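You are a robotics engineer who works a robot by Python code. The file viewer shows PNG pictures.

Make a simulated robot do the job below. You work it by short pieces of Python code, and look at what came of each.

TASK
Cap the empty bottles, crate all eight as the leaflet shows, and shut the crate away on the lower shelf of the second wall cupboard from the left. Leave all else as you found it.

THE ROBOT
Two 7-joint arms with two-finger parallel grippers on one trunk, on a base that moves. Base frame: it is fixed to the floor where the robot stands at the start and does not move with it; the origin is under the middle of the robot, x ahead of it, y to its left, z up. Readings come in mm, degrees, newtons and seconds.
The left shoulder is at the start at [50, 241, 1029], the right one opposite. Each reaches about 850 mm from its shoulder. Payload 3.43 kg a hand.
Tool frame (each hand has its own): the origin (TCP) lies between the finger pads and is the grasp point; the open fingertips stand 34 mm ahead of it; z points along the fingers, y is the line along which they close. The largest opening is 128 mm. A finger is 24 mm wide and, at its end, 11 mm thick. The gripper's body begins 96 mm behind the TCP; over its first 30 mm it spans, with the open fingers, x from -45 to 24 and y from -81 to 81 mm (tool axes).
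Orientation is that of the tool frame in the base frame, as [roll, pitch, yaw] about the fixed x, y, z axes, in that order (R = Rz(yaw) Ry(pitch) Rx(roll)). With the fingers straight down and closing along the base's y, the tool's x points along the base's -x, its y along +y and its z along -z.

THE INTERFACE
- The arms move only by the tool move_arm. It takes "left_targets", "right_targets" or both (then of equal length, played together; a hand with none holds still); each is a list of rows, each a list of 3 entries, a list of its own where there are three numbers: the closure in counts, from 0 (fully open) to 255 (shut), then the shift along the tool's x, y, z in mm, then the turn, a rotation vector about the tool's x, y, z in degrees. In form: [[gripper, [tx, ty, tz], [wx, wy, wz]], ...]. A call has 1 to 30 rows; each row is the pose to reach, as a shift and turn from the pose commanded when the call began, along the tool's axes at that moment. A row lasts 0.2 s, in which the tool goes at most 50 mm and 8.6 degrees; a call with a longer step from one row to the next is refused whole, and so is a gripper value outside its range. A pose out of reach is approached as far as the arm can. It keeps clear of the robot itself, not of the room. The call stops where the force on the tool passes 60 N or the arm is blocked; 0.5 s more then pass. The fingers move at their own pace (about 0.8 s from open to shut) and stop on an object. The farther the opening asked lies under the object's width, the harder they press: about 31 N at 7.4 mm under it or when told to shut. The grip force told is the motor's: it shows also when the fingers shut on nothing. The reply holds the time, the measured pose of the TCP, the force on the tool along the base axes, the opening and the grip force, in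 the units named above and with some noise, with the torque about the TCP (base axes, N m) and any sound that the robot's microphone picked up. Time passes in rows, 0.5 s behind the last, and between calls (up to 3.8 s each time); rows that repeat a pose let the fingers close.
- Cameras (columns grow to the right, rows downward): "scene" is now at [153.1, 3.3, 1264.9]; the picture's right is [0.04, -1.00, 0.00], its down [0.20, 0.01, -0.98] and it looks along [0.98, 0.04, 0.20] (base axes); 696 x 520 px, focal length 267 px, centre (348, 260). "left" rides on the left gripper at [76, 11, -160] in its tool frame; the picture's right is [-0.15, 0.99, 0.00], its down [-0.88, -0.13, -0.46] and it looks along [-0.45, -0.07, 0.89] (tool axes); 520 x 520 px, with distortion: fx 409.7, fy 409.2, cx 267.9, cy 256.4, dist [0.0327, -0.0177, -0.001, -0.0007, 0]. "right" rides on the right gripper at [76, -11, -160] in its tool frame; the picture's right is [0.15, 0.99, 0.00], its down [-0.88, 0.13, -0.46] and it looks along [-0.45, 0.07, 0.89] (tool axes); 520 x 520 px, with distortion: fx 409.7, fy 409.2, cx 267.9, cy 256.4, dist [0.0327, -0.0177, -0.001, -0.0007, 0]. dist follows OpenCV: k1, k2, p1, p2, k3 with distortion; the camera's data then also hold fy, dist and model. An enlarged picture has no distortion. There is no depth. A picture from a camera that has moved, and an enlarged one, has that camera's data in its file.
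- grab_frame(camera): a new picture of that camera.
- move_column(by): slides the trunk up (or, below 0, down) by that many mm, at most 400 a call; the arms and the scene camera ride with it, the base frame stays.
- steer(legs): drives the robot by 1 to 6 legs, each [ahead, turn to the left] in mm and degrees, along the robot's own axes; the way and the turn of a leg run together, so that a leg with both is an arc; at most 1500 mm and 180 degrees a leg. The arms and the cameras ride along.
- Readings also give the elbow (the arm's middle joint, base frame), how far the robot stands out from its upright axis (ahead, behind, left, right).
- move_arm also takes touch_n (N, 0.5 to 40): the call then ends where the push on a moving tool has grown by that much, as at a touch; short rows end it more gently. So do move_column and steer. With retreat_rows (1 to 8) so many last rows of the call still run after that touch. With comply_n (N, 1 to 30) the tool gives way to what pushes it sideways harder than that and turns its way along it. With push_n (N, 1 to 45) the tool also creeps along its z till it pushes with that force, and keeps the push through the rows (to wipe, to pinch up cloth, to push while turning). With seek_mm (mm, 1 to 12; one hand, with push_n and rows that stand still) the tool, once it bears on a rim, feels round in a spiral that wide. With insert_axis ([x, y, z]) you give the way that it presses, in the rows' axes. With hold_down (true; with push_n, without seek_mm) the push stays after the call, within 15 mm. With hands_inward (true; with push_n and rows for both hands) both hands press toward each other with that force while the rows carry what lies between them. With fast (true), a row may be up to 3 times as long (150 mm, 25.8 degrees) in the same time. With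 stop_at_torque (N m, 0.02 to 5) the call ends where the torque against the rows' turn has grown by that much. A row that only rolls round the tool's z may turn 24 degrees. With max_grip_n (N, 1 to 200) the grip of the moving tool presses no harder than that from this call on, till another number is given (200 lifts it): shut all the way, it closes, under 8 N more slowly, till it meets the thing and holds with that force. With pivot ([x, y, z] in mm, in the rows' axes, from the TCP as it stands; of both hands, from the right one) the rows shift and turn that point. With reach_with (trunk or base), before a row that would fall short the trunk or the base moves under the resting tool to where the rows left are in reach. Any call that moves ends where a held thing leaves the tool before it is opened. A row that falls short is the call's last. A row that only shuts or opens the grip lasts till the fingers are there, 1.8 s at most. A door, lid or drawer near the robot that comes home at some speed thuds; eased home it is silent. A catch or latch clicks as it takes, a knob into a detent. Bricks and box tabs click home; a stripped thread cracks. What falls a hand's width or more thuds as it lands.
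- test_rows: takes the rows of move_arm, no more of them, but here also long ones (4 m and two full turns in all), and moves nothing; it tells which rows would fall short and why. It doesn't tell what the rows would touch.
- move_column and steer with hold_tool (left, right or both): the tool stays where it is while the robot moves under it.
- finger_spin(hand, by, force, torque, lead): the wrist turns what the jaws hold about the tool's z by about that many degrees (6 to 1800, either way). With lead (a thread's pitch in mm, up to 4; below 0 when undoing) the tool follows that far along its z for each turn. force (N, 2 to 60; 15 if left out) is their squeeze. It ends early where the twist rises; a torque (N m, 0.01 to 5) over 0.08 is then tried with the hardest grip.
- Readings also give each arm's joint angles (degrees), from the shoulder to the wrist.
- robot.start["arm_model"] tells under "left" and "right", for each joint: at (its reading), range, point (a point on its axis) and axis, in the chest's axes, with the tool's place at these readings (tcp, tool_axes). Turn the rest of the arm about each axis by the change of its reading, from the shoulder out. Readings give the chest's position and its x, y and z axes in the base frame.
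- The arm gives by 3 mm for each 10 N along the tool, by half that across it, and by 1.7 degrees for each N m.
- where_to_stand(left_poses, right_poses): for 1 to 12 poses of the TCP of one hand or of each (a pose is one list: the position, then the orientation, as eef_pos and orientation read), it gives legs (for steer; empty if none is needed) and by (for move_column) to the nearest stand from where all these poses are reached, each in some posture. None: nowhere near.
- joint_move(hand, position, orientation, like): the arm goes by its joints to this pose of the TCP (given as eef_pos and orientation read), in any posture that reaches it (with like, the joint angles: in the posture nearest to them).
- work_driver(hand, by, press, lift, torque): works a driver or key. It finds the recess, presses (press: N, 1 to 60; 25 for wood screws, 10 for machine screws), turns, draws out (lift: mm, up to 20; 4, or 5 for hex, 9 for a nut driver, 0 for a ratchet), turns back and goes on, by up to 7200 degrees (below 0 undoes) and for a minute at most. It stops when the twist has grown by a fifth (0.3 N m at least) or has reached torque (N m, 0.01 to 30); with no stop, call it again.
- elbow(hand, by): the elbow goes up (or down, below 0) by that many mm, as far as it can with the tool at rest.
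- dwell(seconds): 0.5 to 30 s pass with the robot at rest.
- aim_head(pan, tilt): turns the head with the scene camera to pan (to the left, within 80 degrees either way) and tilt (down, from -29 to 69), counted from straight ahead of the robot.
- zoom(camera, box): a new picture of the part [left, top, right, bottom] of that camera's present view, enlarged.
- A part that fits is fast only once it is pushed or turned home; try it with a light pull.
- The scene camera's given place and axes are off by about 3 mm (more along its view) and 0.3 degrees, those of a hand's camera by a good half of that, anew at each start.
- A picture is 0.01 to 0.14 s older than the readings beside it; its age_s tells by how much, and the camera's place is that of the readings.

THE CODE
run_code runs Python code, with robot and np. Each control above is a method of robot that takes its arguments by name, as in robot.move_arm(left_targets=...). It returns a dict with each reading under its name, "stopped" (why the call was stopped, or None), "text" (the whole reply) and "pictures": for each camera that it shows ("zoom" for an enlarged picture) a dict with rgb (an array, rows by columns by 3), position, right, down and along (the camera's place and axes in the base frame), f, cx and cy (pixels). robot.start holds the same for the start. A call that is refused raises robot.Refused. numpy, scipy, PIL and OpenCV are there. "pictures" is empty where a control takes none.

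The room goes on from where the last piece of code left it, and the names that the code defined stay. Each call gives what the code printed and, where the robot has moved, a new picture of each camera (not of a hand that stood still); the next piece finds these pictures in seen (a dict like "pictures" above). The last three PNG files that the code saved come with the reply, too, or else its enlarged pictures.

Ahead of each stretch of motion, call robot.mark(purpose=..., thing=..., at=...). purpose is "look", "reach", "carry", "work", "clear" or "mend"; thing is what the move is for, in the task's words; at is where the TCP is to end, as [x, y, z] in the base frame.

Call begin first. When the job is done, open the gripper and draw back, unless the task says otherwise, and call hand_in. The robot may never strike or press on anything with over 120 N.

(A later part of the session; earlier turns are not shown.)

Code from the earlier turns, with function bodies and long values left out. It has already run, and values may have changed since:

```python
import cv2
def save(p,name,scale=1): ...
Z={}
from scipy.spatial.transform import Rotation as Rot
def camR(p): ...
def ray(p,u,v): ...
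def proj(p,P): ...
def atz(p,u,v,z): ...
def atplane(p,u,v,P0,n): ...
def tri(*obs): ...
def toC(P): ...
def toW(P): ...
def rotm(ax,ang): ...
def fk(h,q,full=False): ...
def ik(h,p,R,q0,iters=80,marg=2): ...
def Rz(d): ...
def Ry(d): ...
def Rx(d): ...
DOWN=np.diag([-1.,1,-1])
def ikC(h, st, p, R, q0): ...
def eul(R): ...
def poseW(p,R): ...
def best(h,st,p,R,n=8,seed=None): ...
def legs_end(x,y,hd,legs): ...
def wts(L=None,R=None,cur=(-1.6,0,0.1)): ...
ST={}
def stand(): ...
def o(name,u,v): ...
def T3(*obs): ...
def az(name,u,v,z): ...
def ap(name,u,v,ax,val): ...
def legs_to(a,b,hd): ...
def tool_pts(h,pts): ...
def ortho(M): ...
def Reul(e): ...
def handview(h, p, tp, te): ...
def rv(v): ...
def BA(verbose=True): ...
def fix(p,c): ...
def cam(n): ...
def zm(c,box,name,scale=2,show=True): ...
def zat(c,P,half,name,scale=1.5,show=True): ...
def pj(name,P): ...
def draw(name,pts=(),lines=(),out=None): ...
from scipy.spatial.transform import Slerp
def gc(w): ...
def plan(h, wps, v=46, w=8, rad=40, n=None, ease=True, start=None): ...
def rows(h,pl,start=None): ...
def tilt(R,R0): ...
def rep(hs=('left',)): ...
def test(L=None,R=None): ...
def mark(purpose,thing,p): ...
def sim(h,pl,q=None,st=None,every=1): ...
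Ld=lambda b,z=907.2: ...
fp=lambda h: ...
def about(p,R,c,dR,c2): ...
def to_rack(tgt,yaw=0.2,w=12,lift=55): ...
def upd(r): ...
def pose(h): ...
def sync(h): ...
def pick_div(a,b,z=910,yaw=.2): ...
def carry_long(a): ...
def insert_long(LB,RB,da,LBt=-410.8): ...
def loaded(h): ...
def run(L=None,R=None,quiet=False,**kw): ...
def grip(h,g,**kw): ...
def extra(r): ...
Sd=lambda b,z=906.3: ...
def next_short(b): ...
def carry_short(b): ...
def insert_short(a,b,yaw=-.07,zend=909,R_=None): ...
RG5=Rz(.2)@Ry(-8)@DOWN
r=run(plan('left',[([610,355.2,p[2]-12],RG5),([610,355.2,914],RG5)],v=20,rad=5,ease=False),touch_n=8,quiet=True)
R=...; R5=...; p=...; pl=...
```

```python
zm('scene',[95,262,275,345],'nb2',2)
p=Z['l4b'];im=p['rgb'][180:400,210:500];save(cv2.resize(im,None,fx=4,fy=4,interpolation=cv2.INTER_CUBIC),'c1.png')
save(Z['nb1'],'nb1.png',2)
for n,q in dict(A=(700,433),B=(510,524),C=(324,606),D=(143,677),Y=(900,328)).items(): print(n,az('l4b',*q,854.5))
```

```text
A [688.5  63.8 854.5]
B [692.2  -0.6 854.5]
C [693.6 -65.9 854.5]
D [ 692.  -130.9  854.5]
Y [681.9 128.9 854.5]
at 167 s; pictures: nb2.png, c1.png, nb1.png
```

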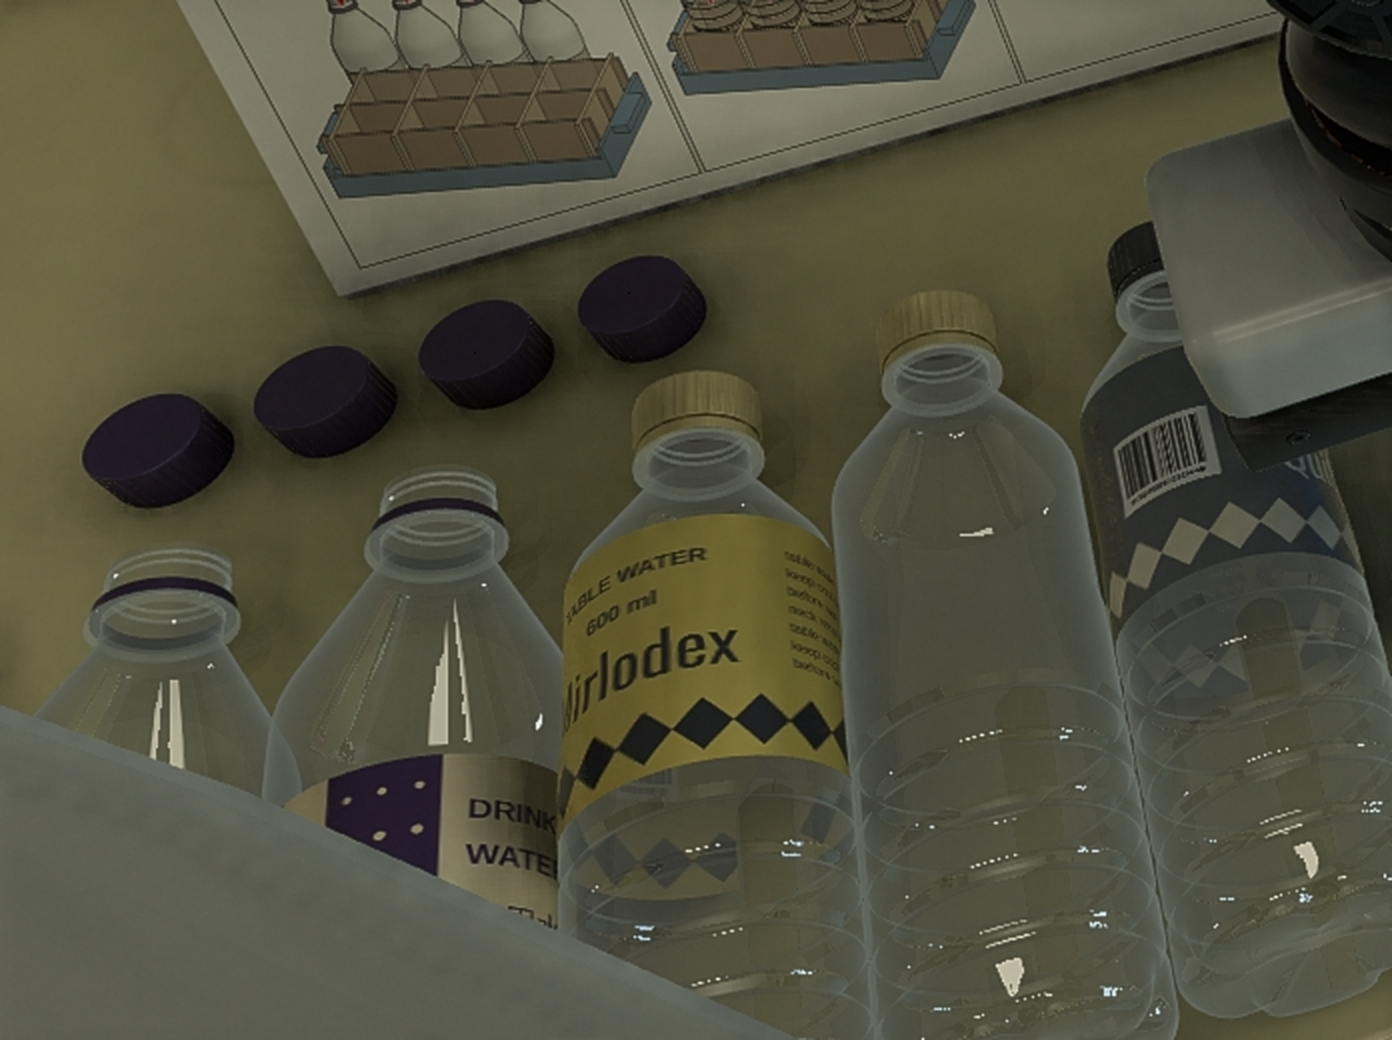

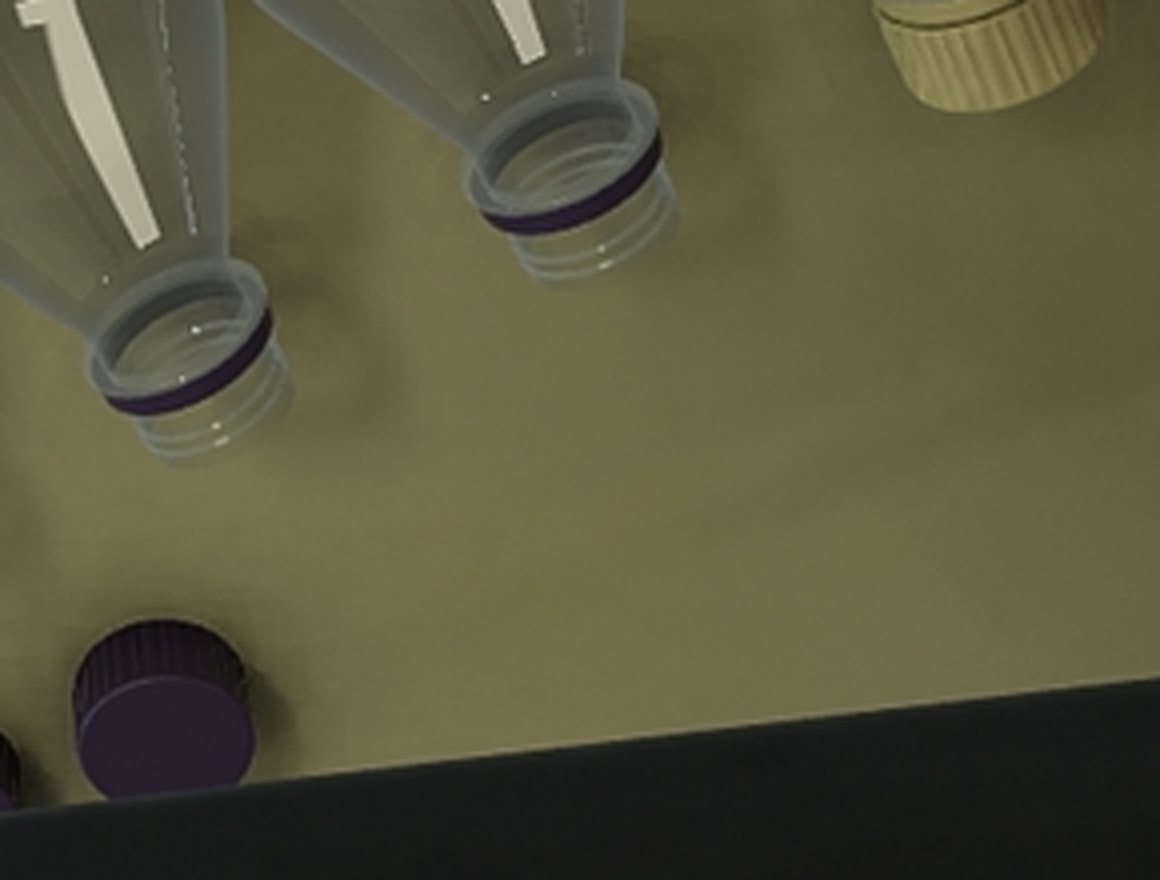

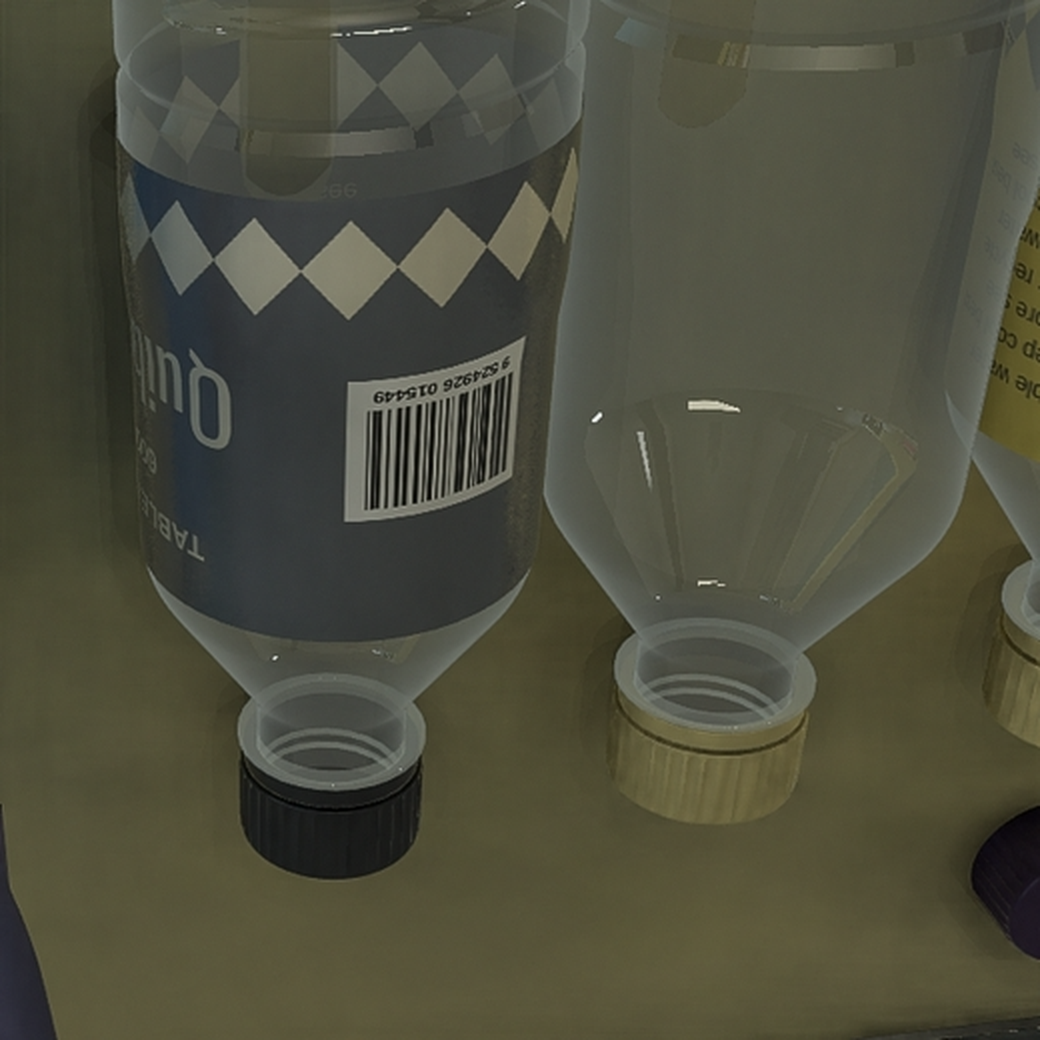

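```python
zc=854.5
def wid(n,q1,q2,z=zc):
    a,b=az(n,*q1,z),az(n,*q2,z);return (a+b)/2,round(float(np.linalg.norm(a-b)),1)
print('D flange',wid('nb2',(365,545),(508,541)),T3(('nb2',436,543),('l4b',143,677)))
print('C flange',wid('nb2',(85,626),(241,618)),T3(('nb2',163,622),('l4b',324,606)))
print('D thread',wid('nb2',(381,499),(497,493)),'top',az('nb2',438,466,zc+13))
print('dark flange',wid('nb1',(238,730),(425,730)),'cap',wid('nb1',(241,825),(419,825)),'body',wid('nb1',(122,200),(577,200)),'cap top',az('nb1',330,880,zc+15))
print('clear flange',wid('nb1',(614,668),(817,680)),'cap top',az('nb1',705,824,zc+15))
print('Y2 flange',wid('nb2',(632,461),(764,459)),'cap top',az('nb2',694,370,zc+15))
print('cap1',T3(('nb2',149,439),('l4b',503,727)))
for z in (836,838): print([az('nb2',*q,z) for q in[(149,439),(317,388),(480,339),(636,293)]])
print('cap dia',wid('l4b',(459,729),(547,724),837),'bottom edge',az('l4b',497,670,822),az('l4b',499,697,837))
print('bases',[az('bott1',*q,zc) for q in[(110,565),(265,520),(402,485),(527,455),(647,430),(760,405),(865,380),(965,357)]])
print(az('r4a',960,62,zc-25),az('l4a',40,292,zc-25))
```

```text
D flange (array([ 693.2, -134.4,  854.5]), 38.0) (array([ 694.8, -132.7,  851.5]), [0.8, 0.8])
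C flange (array([695.1, -69.3, 854.5]), 39.7) (array([696.7, -67.4, 851.4]), [0.9, 0.9])
D thread (array([ 709.2, -134.3,  854.5]), 31.0) top [ 708.  -140.8  867.5]
dark flange (array([ 694.7, -330.7,  854.5]), 32.5) cap (array([ 716.1, -330.6,  854.5]), 31.9) body (array([ 596.9, -329.7,  854.5]), 66.9) cap top [ 715.3 -334.6  869.5]
clear flange (array([ 693.8, -266. ,  854.5]), 35.8) cap top [ 713.6 -271.6  869.5]
Y2 flange (array([ 693.9, -200.1,  854.5]), 36.5) cap top [ 713.  -206.2  869.5]
cap1 (array([782.2, -43. , 831.8]), [1.3, 1.3])
[array([779.8, -45.6, 836. ]), array([780.7, -89.2, 836. ]), array([ 781.5, -133.1,  836. ]), array([ 781.8, -176.7,  836. ])]
[array([777.8, -47. , 838. ]), array([778.7, -90.4, 838. ]), array([ 779.5, -134.2,  838. ]), array([ 779.8, -177.6,  838. ])]
cap dia (array([776.4, -41. , 837. ]), 29.9) bottom edge [764.8 -36.8 822. ] [764.4 -36.9 837. ]
bases [array([487.9, 128.3, 854.5]), array([495.1,  61.3, 854.5]), array([498.6,  -3.6, 854.5]), array([500.6, -67.5, 854.5]), array([ 499.7, -132.6,  854.5]), array([ 499.9, -198.2,  854.5]), array([ 501.6, -263.9,  854.5]), array([ 502.7, -330.3,  854.5])]
[ 487.4 -326.6  829.5] [476.9 154.9 829.5]
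at 167 s; pictures: none, as the robot has not moved
```

```python
CA=[546.0,619.2];CB=[-460.2,-533.6,-606.9,-680.3]
def Rplace(yaw,pitch=0): return Rz(yaw)@Ry(-90+pitch)@DOWN
def bottle_path(pg,Rg,cell,yaw,zh=1137,pitch=0,ahead=14):
    Rp=Rplace(yaw,pitch);sl=Slerp([0,1],Rot.from_matrix([Rg,Rp]));S=lambda t:sl(t).as_matrix()
    e=np.array([cell[0],cell[1],zh])-ahead*Rp[:,2]
    m=np.array([690,min(pg[1]-110,-200),1090])
    return [(pg+[0,0,60],Rg),(pg+[0,-25,140],S(.22)),(m,S(.65)),(e+[20,70,12],S(.97)),(e,Rp)],e,Rp
p,R=pose('left')
for bb,cb in zip((-132,-67,-1,63),CB[::-1]):
    pg=np.array([699,bb,868.]);w,e,Rp=bottle_path(pg,DOWN,(CA[1],cb),-85)
    pl=plan('left',[(p+[0,0,55],R),(pg+[0,0,80],DOWN),(pg,DOWN)]+w+[(e-[0,0,97],Rp)],rad=[20,30,0,20,60,80,40,0]);print(len(pl));test(pl)
    if bb in(-132,63):
        q=sim('left',pl,every=3)
        print([round(float((x+R_@[215,0,14])[2]-32*np.hypot(R_[0,0],R_[1,0]))) for x,R_,g in pl])
```

```text
33
every row is in reach
0 [ 554.8 -423.5  933.4] [ 73.5  53.3 -80.2 131.2  73.4 -97.9 120.9] 0.0 [ 662.5 -158.  1150.8]
3 [ 605.  -322.1  959.4] [ 73.6  80.4 -75.1 136.8  82.1 -92.1 100.8] 0.0 [ 620.8  -23.6 1189.7]
6 [ 665.8 -199.1  952. ] [ 70.8 105.9 -77.8 128.6  88.4 -81.1  68.4] 0.0 [ 529.3   69.2 1230.5]
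9 [ 699. -132.  875.] [ 66.3 108.3 -91.  115.8  86.3 -65.7  53.2] 0.0 [ 519.8   74.7 1235.7]
12 [ 699.  -143.9  966.1] [ 73.5 119.5 -81.4 124.2  92.6 -70.5  43.3] 0.0 [ 464.4  100.2 1245.9]
15 [ 696.8 -177.1 1025. ] [ 83.6 130.6 -81.6 131.1  99.5 -60.4  24.1] 0.0 [ 402.7  117.8 1228.2]
18 [ 692.6 -216.  1062.9] [ 96.  137.  -89.  133.4 108.8 -50.8  -0.1] 0.0 [ 368.2  121.  1182.5]
21 [ 682.5 -293.  1097.4] [107.2 133.7 -99.5 136.6 112.7 -40.1 -14.4] 0.0 [ 391.9  113.8 1142.5]
24 [ 662.8 -427.  1120.8] [ 104.3  109.6 -108.2  140.3   75.5  -15.    18.9] 0.2 [ 511.    80.3 1177.2]
27 [ 643.1 -561.1 1143.1] [ 119.5   76.  -131.8  131.2  -32.   -19.3  125.2] 0.1 [ 627.9  -38.2 1237. ]
30 [ 618.  -666.4 1108.7] [ 100.3   52.3 -121.6  116.7  -47.4  -33.   137.4] 0.0 [ 666.7 -165.3 1230.7]
32 [ 618.  -666.4 1040. ] [  89.1   49.6 -121.2  111.   -59.5  -37.8  143. ] 0.0 [ 668.3 -181.  1190.8]
[858, 891, 892, 894, 896, 897, 899, 901, 875, 829, 861, 885, 891, 897, 899, 893, 889, 885, 883, 881, 880, 889, 893, 897, 903, 909, 917, 925, 929, 924, 894, 848, 825]
34
left hand would fall short: row 27 (row 27: joint 3 at its end (1 is at the shoulder); short by 88.0 mm and 6.0 degrees; another posture of the arm reaches the last pose; with reach_with the robot looks for a place from which the rows are in reach)
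34
every row is in reach
34
left hand would fall short: row 29, 30 (row 29: joint 3, 5 at its end (1 is at the shoulder); short by 29.0 mm and 0.0 degrees; another posture of the arm reaches the last pose; with reach_with the robot looks for a place from which the rows are in reach)
0 [ 554.8 -423.5  933.4] [ 73.5  53.3 -80.2 131.2  73.4 -97.9 120.9] 0.0 [ 662.5 -158.  1150.8]
3 [ 586.8 -315.4  961.6] [ 73.7  81.2 -75.1 141.4  81.5 -92.8 104.6] 0.0 [ 618.7  -20.2 1190.9]
6 [ 625.8 -184.   956.9] [ 70.9 114.  -78.7 139.   86.4 -78.8  71.4] 0.0 [ 492.7   88.5 1243.7]
9 [664.7 -52.7 952.2] [ 71.2 129.2 -85.7 122.4  93.3 -73.5  38.4] 0.0 [ 416.2  110.6 1264.2]
12 [699.   62.9 920.8] [ 73.5 128.3 -95.   99.   97.6 -70.8  13.9] 0.0 [ 418.5  112.1 1252.9]
15 [699.   58.7 941.2] [ 74.9 131.5 -92.4 100.7  99.4 -71.7  10.1] 0.0 [ 401.5  115.  1253.4]
18 [ 698.2   19.8 1008.5] [ 84.9 142.2 -86.2 106.4 109.9 -72.2  -9.2] 0.0 [ 339.9  120.6 1226.7]
21 [ 694.3  -85.7 1050.6] [112.9 145.  -87.1 118.4 107.8 -79.7 -11.4] 0.2 [ 337.   106.8 1111.3]
24 [ 685.6 -197.7 1089. ] [107.9 144.3 -93.3 128.1 122.8 -56.6 -26.2] 0.0 [ 336.2  112.  1129.8]
27 [ 657.4 -310.4 1127. ] [ 122.   139.2 -108.9  135.9  124.6  -44.3  -38.1] 0.0 [ 380.6   95.6 1081.4]
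30 [ 622.7 -429.9 1139.8] [ 136.1  123.8 -137.3  139.2  119.7  -21.5  -47.9] 0.1 [ 473.9   70.4 1078.3]
33 [ 618.  -446.3 1040. ] [ 122.4  114.2 -145.   134.5  162.   -12.1 -100.2] 27.3 [ 497.9   78.  1128.3]
[858, 891, 892, 893, 894, 895, 896, 897, 898, 899, 900, 901, 875, 829, 861, 885, 891, 895, 896, 893, 889, 885, 884, 884, 886, 891, 898, 908, 920, 928, 924, 894, 848, 825]
at 167 s; pictures: scene
```

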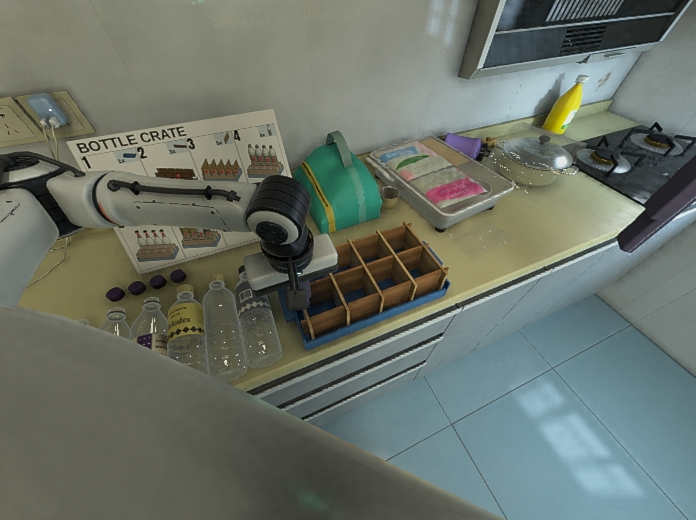

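```python
def xf(st_from,st_to,p,R):
    dR=Rz(st_to[2]-st_from[2]);return dR@(np.array(p,float)-[st_from[0],st_from[1],st_from[3]])+[st_to[0],st_to[1],st_to[3]],dR@R
def test_at(st,L=None,R=None):
    s0=stand();f=lambda pl:[(*xf(st,s0,p,R_),g) for p,R_,g in pl] if pl else None
    test(f(L),f(R))
def simq(h,pl,q,st):
    Q=[];E=0
    for p,R,g in pl:
        q,e=ikC(h,st,p,R,q);Q.append(q);E=max(E,e)
    Q=np.array(Q);return Q,E
s0=stand();p,R=pose('left')
for hd,pitch,yaw in((-15,0,-50),(-15,15,-55),(-5,15,-50),(-25,20,-65)):
  st=np.array([s0[0],s0[1],hd,s0[3]]);st0=xf(s0,st,p+[0,0,55],R);print('heading',hd,pitch,yaw,st0[0])
  for bb,cb in zip((-132,63),(CB[3],CB[0])):
    Rg=Ry(pitch)@DOWN;pg=np.array([699,bb,854.])-14*Rg[:,2];w,e,Rp=bottle_path(pg,Rg,(CA[1],cb),yaw,pitch=pitch)
    pl=plan('left',[(pg-70*Rg[:,2],Rg),(pg,Rg)]+w+[(e-[0,0,97],Rp)],rad=[30,0,20,60,80,40,0],start=st0);test_at(st,pl)
    Q,E=simq('left',pl,ST['left_joint angles'],st);print('  ',round(E),Q.min(0),Q.max(0),Q[-1])
```

```text
heading -15 0 -50 [ 550.7 -208.9  965.5]
every row is in reach
   0 [ 58.2  -0.4 -87.9  89.3 -30.6 -98.9  51.6] [ 79.1  76.2 -69.9 136.7  82.5 -49.4 112.1] [ 58.2  -0.3 -87.9  89.3 -30.6 -53.6  88. ]
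every row is in reach
   3 [ 49.1  41.1 -84.2  85.5 -36.1 -99.1  20. ] [ 77.   94.8 -72.1 142.   91.6 -38.2 114. ] [ 49.1  41.1 -84.2 127.8 -36.1 -49.7  88.1]
heading -15 15 -55 [ 550.7 -208.9  965.5]
every row is in reach
   0 [  66.9    1.3  -84.8   72.3    0.5 -100.8   39.9] [ 81.1  69.4 -65.1 127.5  91.1 -52.9 112.2] [ 66.9   1.8 -84.8  93.3   0.5 -52.9  71.2]
every row is in reach
   0 [  55.6   42.8  -79.2   62.6    1.9 -101.3   14. ] [ 79.1  83.6 -67.  138.1  96.2 -47.7 113.2] [ 55.6  43.2 -76.7 131.5   1.9 -48.8  65.3]
heading -5 15 -50 [ 524.7 -141.4  965.5]
every row is in reach
   0 [  68.3  -12.6  -88.4   56.2    0.2 -101.8   33.4] [ 83.6  53.1 -67.2 127.1  88.5 -51.9 113.8] [ 68.3 -12.  -88.4  82.9   0.2 -51.9  73.4]
every row is in reach
   0 [  57.2   27.4  -80.8   47.3    2.6 -102.3    9.2] [ 81.9  65.  -66.1 131.1  91.2 -51.8 112. ] [ 57.2  28.5 -78.7 124.2   2.6 -51.8  62.1]
heading -25 20 -65 [ 564.6 -279.8  965.5]
every row is in reach
   0 [  67.7   17.5  -79.6   76.6   14.6 -101.8   27.4] [ 80.5  86.1 -64.3 129.5  96.6 -49.  112.3] [ 67.7  17.8 -79.6 102.3  14.6 -49.   60.1]
every row is in reach
   0 [  60.4   58.5  -79.7   63.3   15.8 -102.4    9.5] [ 82.5  98.5 -69.4 139.8 104.7 -38.2 114.8] [ 60.4  62.  -76.8 136.4  15.8 -38.2  61. ]
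at 167 s; pictures: scene
```

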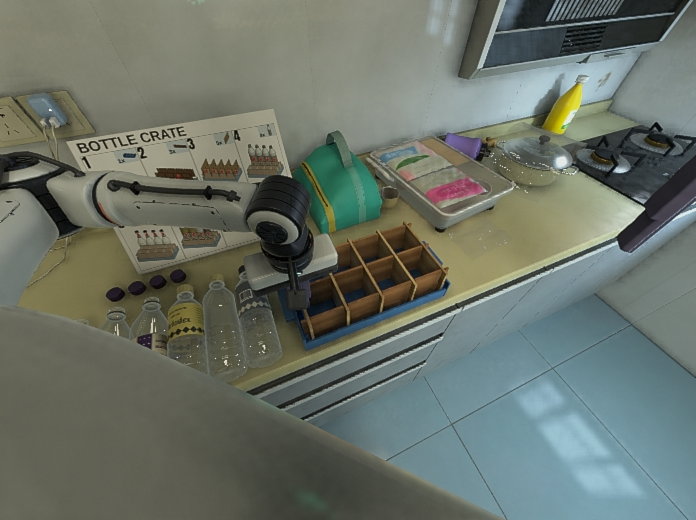

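```python
def Rtop(yaw,pitch=0): return Rz(yaw)@Ry(pitch)@np.array([[0,0,1.],[0,-1,0],[1,0,0]])   # level, camera on top
st15=np.array([s0[0],s0[1],-15,s0[3]])
pS,RSb=xf(st15,s0,[400,-800,1020],Rtop(45));print(pS,np.round(RSb,2).tolist())
pr,Rr=pose('right');print(pr,tilt(RSb,Rr))
def via(Ra,Rb,roll_sign):
    # tip the z axis the short way and roll about it in the asked sense
    za,zb=Ra[:,2],Rb[:,2];ax=np.cross(za,zb);an=np.degrees(np.arctan2(np.linalg.norm(ax),za@zb));ax/=np.linalg.norm(ax)
    D=(rv(ax*an)@Ra).T@Rb;ro=np.degrees(np.arctan2(D[1,0],D[0,0]))
    if roll_sign and np.sign(ro)!=roll_sign: ro+=360*roll_sign
    return lambda t,u=None:rv(ax*an*t)@Ra@Rz(ro*(t if u is None else u)),ro
for sg in (1,-1):
    f,ro=via(Rr,RSb,sg);pl=plan('right',[(pr+(pS-pr)*t+np.array([50,-60,0])*np.sin(np.pi*t),f(t)) for t in(.25,.5,.75,1)],rad=100);print(sg,ro,len(pl));test(R=pl)
    Q,E=simq('right',pl,ST['right_joint angles'],s0);print('  ',round(E),Q.min(0),Q.max(0),Q[-1])
st42=np.array([s0[0],s0[1],-42,s0[3]])
for yaw in (0,20):
  for cb in (CB[0],CB[3]): print(yaw,cb,best('right',st42,[610,cb,1010],Rtop(yaw),6))
```

```text
[ 128.7 -860.1 1020. ] [[0.0, 0.26, 0.97], [0.0, -0.97, 0.26], [1.0, 0.0, 0.0]]
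[ 292.9 -811.1 1161. ] [101.2 -27.  -90.7]
1 119.9500377494431 20
every row is in reach
   0 [  64.4   48.6 -104.9   93.2  -75.2   54.7 -132.6] [ 105.2   99.6  -72.1  101.8   17.5  111.7 -105.2] [  64.4   99.3 -104.9   93.2   17.5   73.1 -132.6]
-1 -240.04996225055692 33
right hand would fall short: row 6, 7, 8, 9, 10, 11, 12, 13, 14, 15, 16, 17, 18, 19, 20, 21, 22, 23 (row 6: joint 7 at its end (1 is at the shoulder); short by 10.0 mm and 10.0 degrees; another posture of the arm reaches the last pose; with reach_with the robot looks for a place from which the rows are in reach)
   443 [  73.9   40.  -145.     4.  -162.  -113.  -170. ] [ 154.5   74.3  -38.1  135.9  -76.1  113.  -130.6] [  80.3   51.3 -104.4    4.  -162.  -113.  -170. ]
0 -460.2 (np.float64(20.541068512485772), array([  78.4,   -2.5, -118.2,  104.7,  -26.9,  -73.6,  -66. ]))
0 -680.3 (np.float64(43.864816263749816), array([  70.7,   31. , -102.1,  100.1,  -47.2,  -36.5,  -58.8]))
20 -460.2 (np.float64(36.176464366501754), array([  39.7,   13.2,  -74.6,  103.4,  -17.7,  -19.5, -121.6]))
20 -680.3 (np.float64(54.39036788981359), array([  49.8,   31.4,  -67.6,   87.9,  -22.1,   11.8, -101.6]))
at 167 s; pictures: scene
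```

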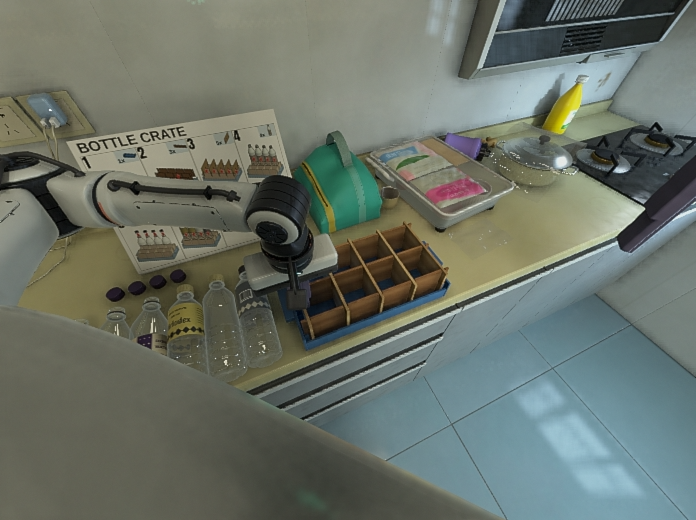

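```python
f,ro=via(Rr,RSb,1);plR=plan('right',[(pr+(pS-pr)*t+np.array([50,-60,0])*np.sin(np.pi*t),f(t)) for t in(.25,.5,.75,1)],rad=100)
p,R=pose('left')
plL=[(p,R,gc(14))]*2+plan('left',[(p+[0,0,55],R,gc(14)),(p+[50,20,70],Rz(-30)@DOWN,gc(14))],rad=20,v=20,w=4)
plL=[(x,y,gc(14) if i<6 else gc(44)) for i,(x,y,c) in enumerate(plL)]
mark('clear','last short divider',plL[-1][0]);run(plL,plR)
mark('reach','first empty bottle',[699,-132,868])
r=upd(robot.steer(legs=[[0,30]]));extra(r);print(stand());rep(('left','right'))
upd(robot.aim_head(pan=-10,tilt=48))
run(plan('left',[([699,-132,945],DOWN,gc(44))]))
print(sync('left')[0]);zm('left',[130,20,400,380],'h1',2);draw('h1',[[693,-132,854]])
```

```text
left [ 604.5 -402.1  983.1] z [-0.0, -0.0, -1.0] x [-0.865, 0.502, 0.0] w 43.9 gf 0.0 F [ 0.4 -0.   0.3] T [0.01, -0.0, 0.02] q [78.1, 63.0, -73.6, 122.7, 88.5, -97.7, 73.7] elb [ 653.6 -108.1 1179.1]
right [ 127.  -861.6 1020.5] z [0.967, 0.255, -0.0] x [-0.001, 0.003, 1.0] w 127.6 gf 0.1 F [ 0.3 -0.2  0.2] T [0.02, 0.05, -0.01] q [66.0, 99.3, -106.5, 93.0, 17.3, 73.1, -132.5] elb [-223.7 -726.9 1217.4]
[ 152.2 -323.9  -14.6 1205.3]
left [ 584.3 -164.7  982.7] z [0.002, -0.002, -1.0] x [-1.0, -0.002, -0.002] w 43.9 gf 0.0 F [0.5 0.5 0.4] T [-0.01, -0.03, 0.01] q [78.0, 63.1, -73.5, 122.8, 88.5, -97.6, 73.6] elb [ 483.2  115.7 1178.6]
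right [ 400.8 -799.8 1021.6] z [0.706, 0.708, -0.002] x [-0.001, 0.003, 1.0] w 127.6 gf 0.0 F [0.4 0.4 0.3] T [-0.02, 0.02, -0.02] q [66.0, 99.4, -106.3, 92.9, 17.1, 73.2, -132.4] elb [  29.3 -862.  1216.5]
left [ 697.2 -132.8  943.9] z [-0.003, -0.002, -1.0] x [-1.0, -0.002, 0.003] w 43.9 gf 0.1 F [-0.5 -0.3 -0.2] T [-0.02, 0.01, 0.01] q [75.2, 57.1, -74.7, 96.0, 82.5, -93.7, 52.4] elb [ 498.4   90.8 1163.4]
[ 697.3 -132.8  943.4]
at 176 s; pictures: scene, right, left, h1.png
```

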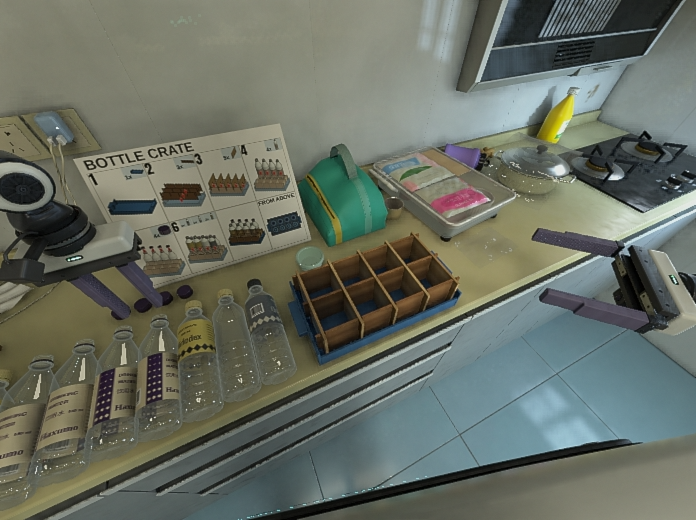

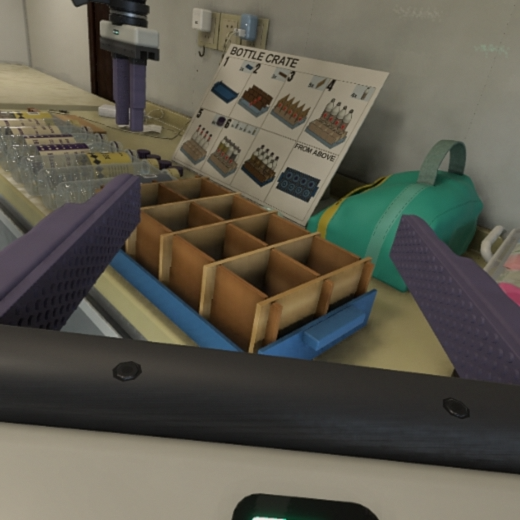

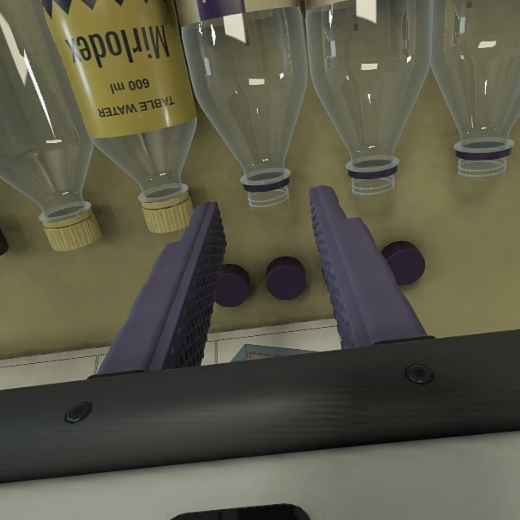

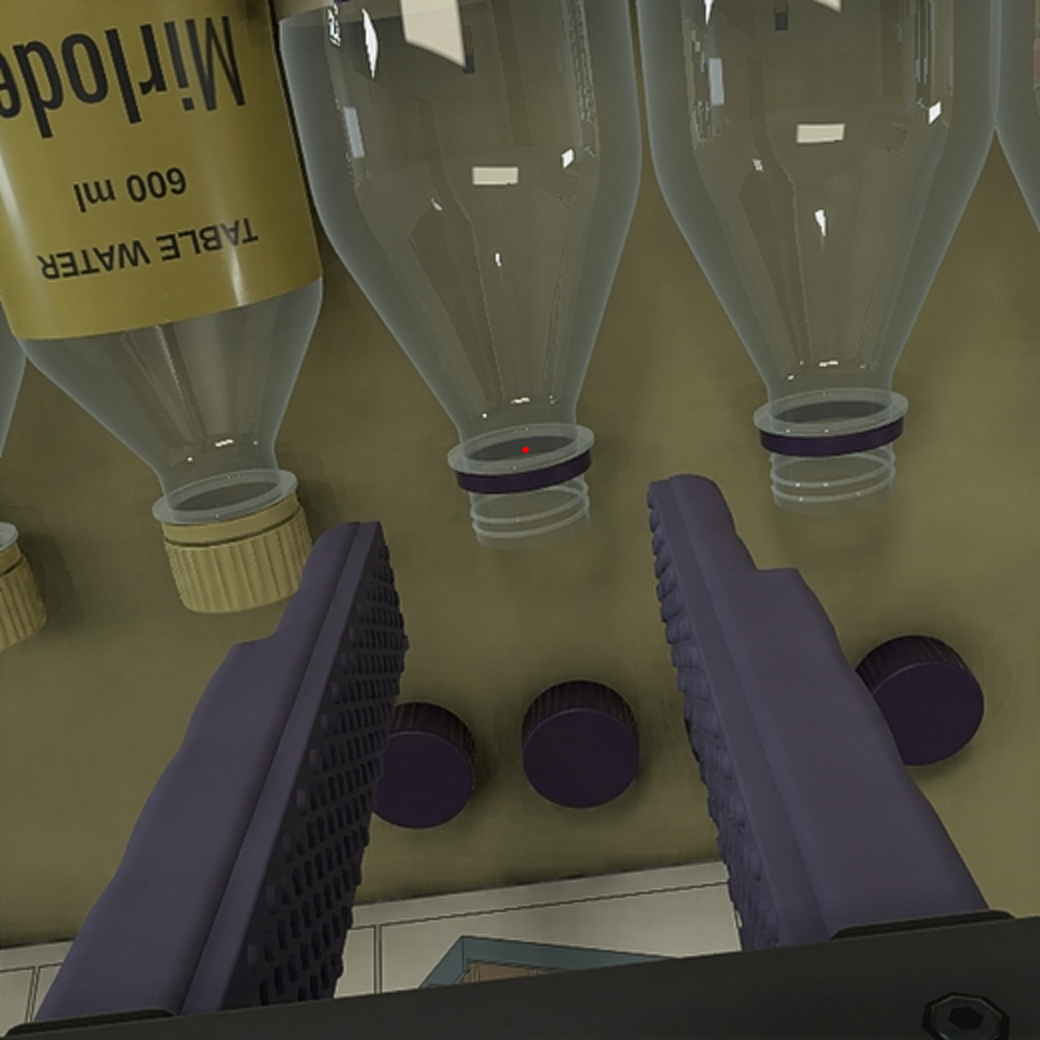

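```python
print('flange',wid('h1',(448,465),(594,437)),'ring',wid('h1',(457,482),(591,459)),'thread',wid('h1',(472,515),(589,499)),'mouth',wid('h1',(476,535),(591,519)),'body',wid('h1',(279,30),(636,20)))
print('C flange',wid('h1',(754,420),(908,401)))
print('caps',[az('h1',*q,835) for q in[(414,777),(581,757),(922,714)]],wid('h1',(523,761),(639,750),835))
zm('scene',[0,300,300,520],'bS',2)
mark('reach','first empty bottle',[699,-133,868])
r=run(plan('left',[([699,-133,925],DOWN),([699,-133,868],DOWN)],v=25,rad=5,ease=False),touch_n=8,quiet=True)
if not r['stopped']: grip('left',255)
zm('left',[130,20,400,380],'h1',1.5)
```

```text
flange (array([ 692.9, -133.1,  854.5]), 31.3) ring (array([ 697.2, -133. ,  854.5]), 28.9) thread (array([ 705.4, -132.8,  854.5]), 25.4) mouth (array([ 710. , -132.8,  854.5]), 25.2) body (array([ 613.5, -132.7,  854.5]), 64.6)
C flange (array([693.8, -68.2, 854.5]), 31.7)
caps [array([ 780.1, -174.3,  835. ]), array([ 780.4, -130.6,  835. ]), array([780.5, -43.6, 835. ])] (array([ 780. , -130.5,  835. ]), 30.0)
left [ 698.3 -132.6  869.5] z [0.002, -0.0, -1.0] x [-1.0, 0.003, -0.002] w 23.2 gf 31.4 F [-0.  -0.7  0. ] T [-0.01, 0.0, 0.0] q [68.2, 55.6, -78.4, 92.8, 77.5, -84.0, 51.1] elb [ 497.    84.9 1140.3]
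at 180 s; pictures: scene, left, bS.png, h1.png
```

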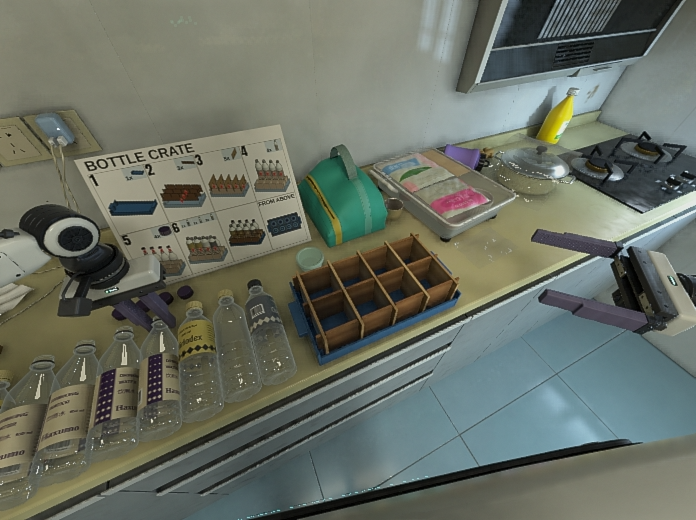

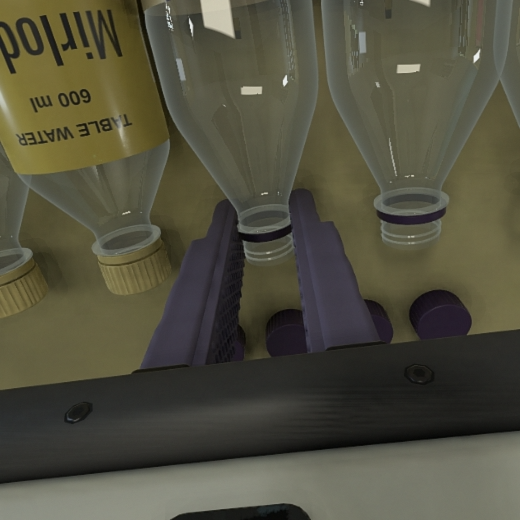

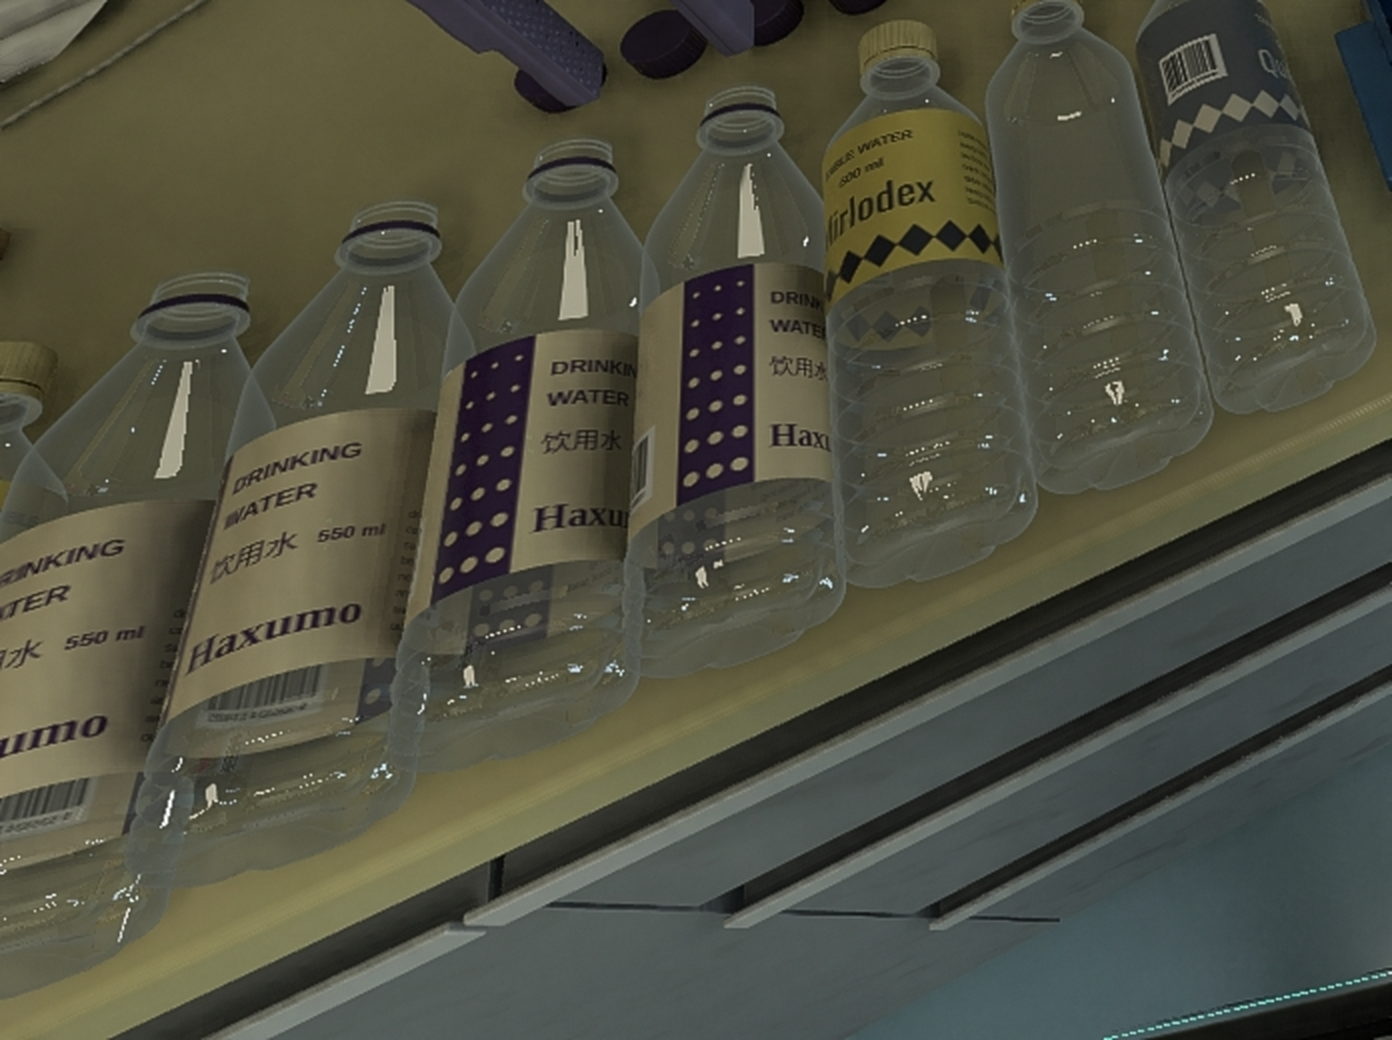

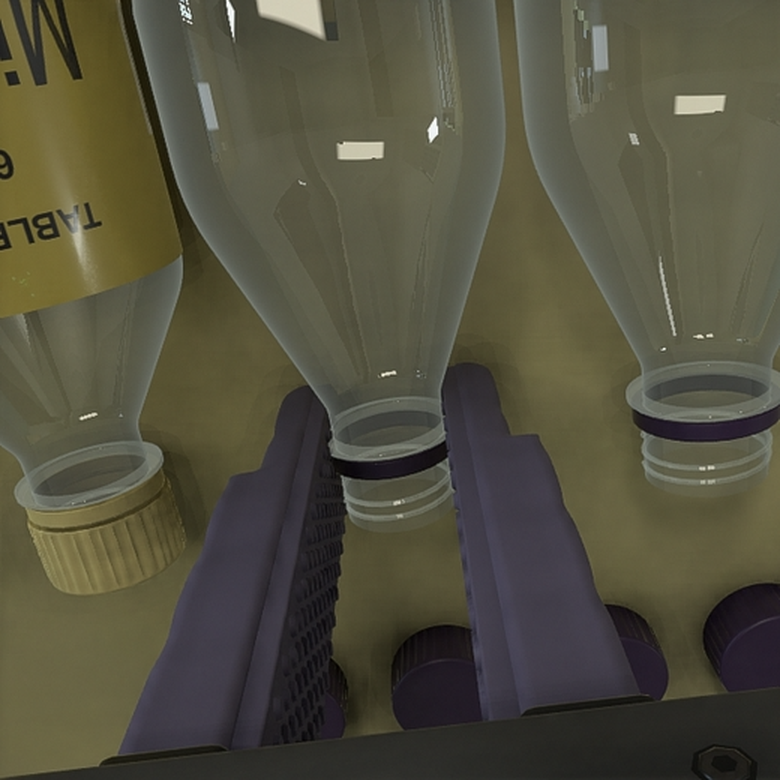

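```python
def bottle_path(pg,Rg,cell,yaw,zh=1137,pitch=0,ahead=15):
    Rp=Rplace(yaw,pitch);sl=Slerp([0,1],Rot.from_matrix([Rg,Rp]));S=lambda t:sl(t).as_matrix()
    e=np.array([cell[0],cell[1],zh])-ahead*Rp[:,2]
    d=e[1]-pg[1]
    return [(pg+[0,0,75],Rg),(pg+[0,.08*d,160],S(.22)),(np.array([.5*(pg[0]+e[0])+20,pg[1]+.4*d,zh-12]),S(.65)),(e+[12,55,14],S(.97)),(e,Rp)],e,Rp
def low(pl,L=215): return [(round(float((x+R_@[L,0,15])[1])),round(float((x+R_@[L,0,15])[2]-32*np.hypot(R_[0,0],R_[1,0])))) for x,R_,g in pl]
def circ(c,r,ax=(0,0,1),n=40):
    ax=np.array(ax,float);u=np.cross(ax,[.3,.9,.1]);u/=np.linalg.norm(u);v=np.cross(ax,u);t=np.linspace(0,2*np.pi,n)[:,None];return np.array(c)+r*(np.cos(t)*u+np.sin(t)*v)
def cellsq(c,z=905.7,h=34.2): return [[c[0]+x*h,c[1]+y*h,z] for x,y in((1,1),(1,-1),(-1,-1),(-1,1),(1,1))]
def look_bottle(cell,L=214):
    p,R=sync('left');print(p,np.round(R[:,0],3).tolist())
    base=p+R@[L,0,15];print('base',base)
    for c,n,hf in(('scene','bS',40),('right','bR',85)):
        zat(c,[cell[0],cell[1],935],hf,n,1.5,show=False);draw(n,[],[circ(base-R[:,0]*14,32.4,R[:,0]),circ(base-R[:,0]*60,32.4,R[:,0]),cellsq(cell)])
p,R=pose('left');cell=(CA[1],CB[3])
w,e,Rp=bottle_path(p,R,cell,-55)
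pl=plan('left',w,rad=[20,60,80,40]);print(len(pl),low(pl));test(pl)
mark('carry','first empty bottle',e-[0,0,97]);run(pl);look_bottle(cell)
```

```text
19 [(-132, 844), (-132, 888), (-135, 902), (-141, 908), (-153, 912), (-171, 911), (-194, 909), (-222, 908), (-252, 909), (-285, 910), (-320, 911), (-366, 916), (-413, 917), (-462, 919), (-511, 922), (-561, 927), (-611, 931), (-658, 926), (-680, 922)]
every row is in reach
left [ 611.3 -668.6 1134.4] z [0.579, -0.815, -0.0] x [0.003, 0.002, -1.0] w 23.1 gf 30.6 F [ 0.9  0.4 -0.1] T [0.0, 0.0, 0.0] q [66.8, 2.0, -80.7, 96.8, -14.0, -51.7, 76.5] elb [ 537.6 -188.3 1088.1]
[ 612.  -668.8 1134. ] [0.002, 0.001, -1.0]
base [ 621.1 -680.7  920. ]
at 185 s; pictures: scene, right, left, bS.png, bR.png
```

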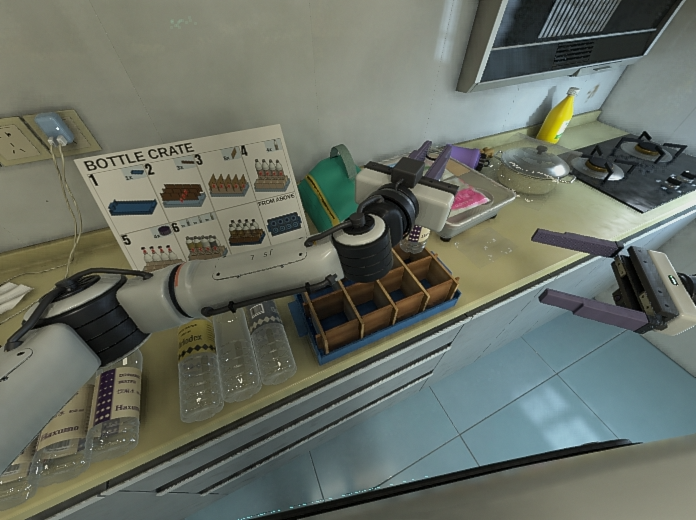

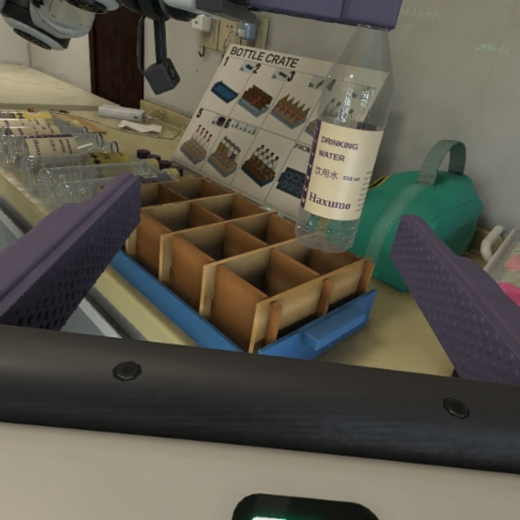

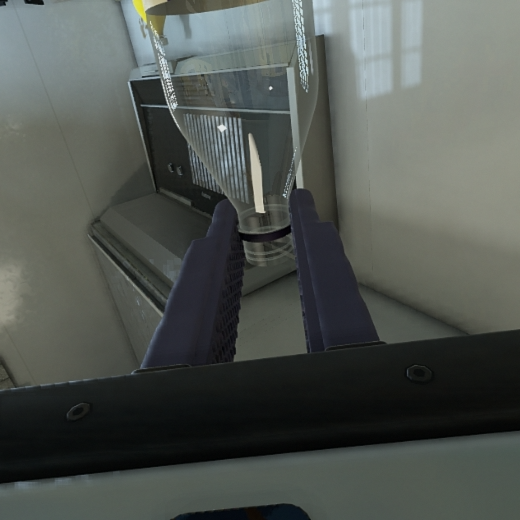

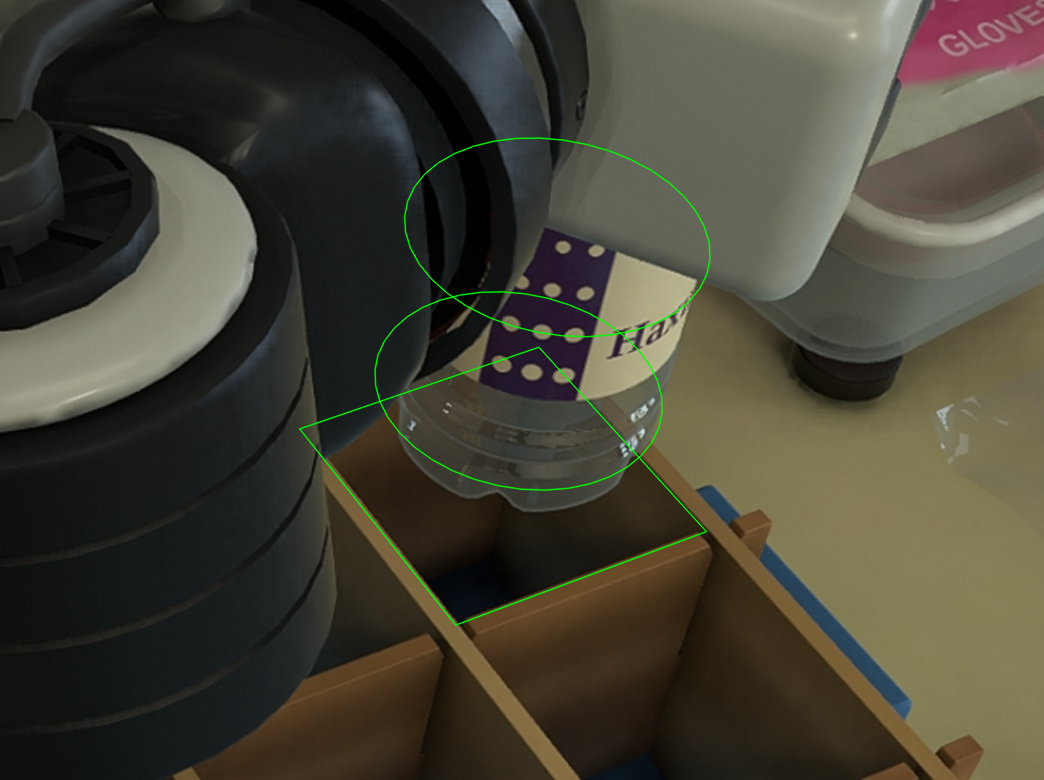

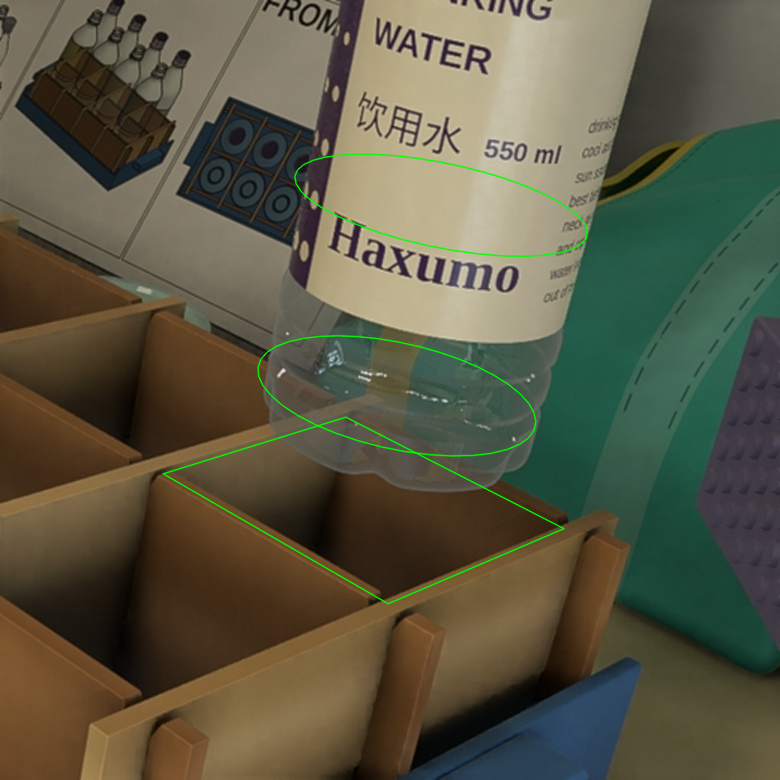

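```python
def lower_bottle(cell,L=214,off=(0,0),tn=5):
    p,R=sync('left');base=p+R@[L,0,15];d=np.r_[np.array(cell)+off-base[:2],0];drop=base[2]-825.5
    pl=plan('left',[(p+d-[0,0,5],R),(p+d-[0,0,drop+7],R)],v=7,rad=1,ease=False)
    r=run(pl,touch_n=tn);p2,R2=pose('left');print('base z',(p2+R2@[L,0,15]).round(1));return r
r=lower_bottle(cell)
zat('right',[cell[0],cell[1],935],110,'bR',1.5)
```

```text
>> stopped in row 15 (left hand): the force on the tool changed by as much as was asked; the commanded pose now lies on the row's line, as far along as the tool got
left [ 608.8 -666.8 1038.9] z [0.578, -0.816, -0.0] x [0.003, 0.002, -1.0] w 23.1 gf 31.2 F [0.8 0.3 0.8] T [-0.05, -0.03, 0.01] q [55.4, 2.3, -84.2, 90.4, -30.9, -45.3, 84.6] elb [ 507.2 -175.4 1031.5]
base z [ 618.1 -678.6  824.9]
at 189 s; pictures: scene, right, left, bR.png
```

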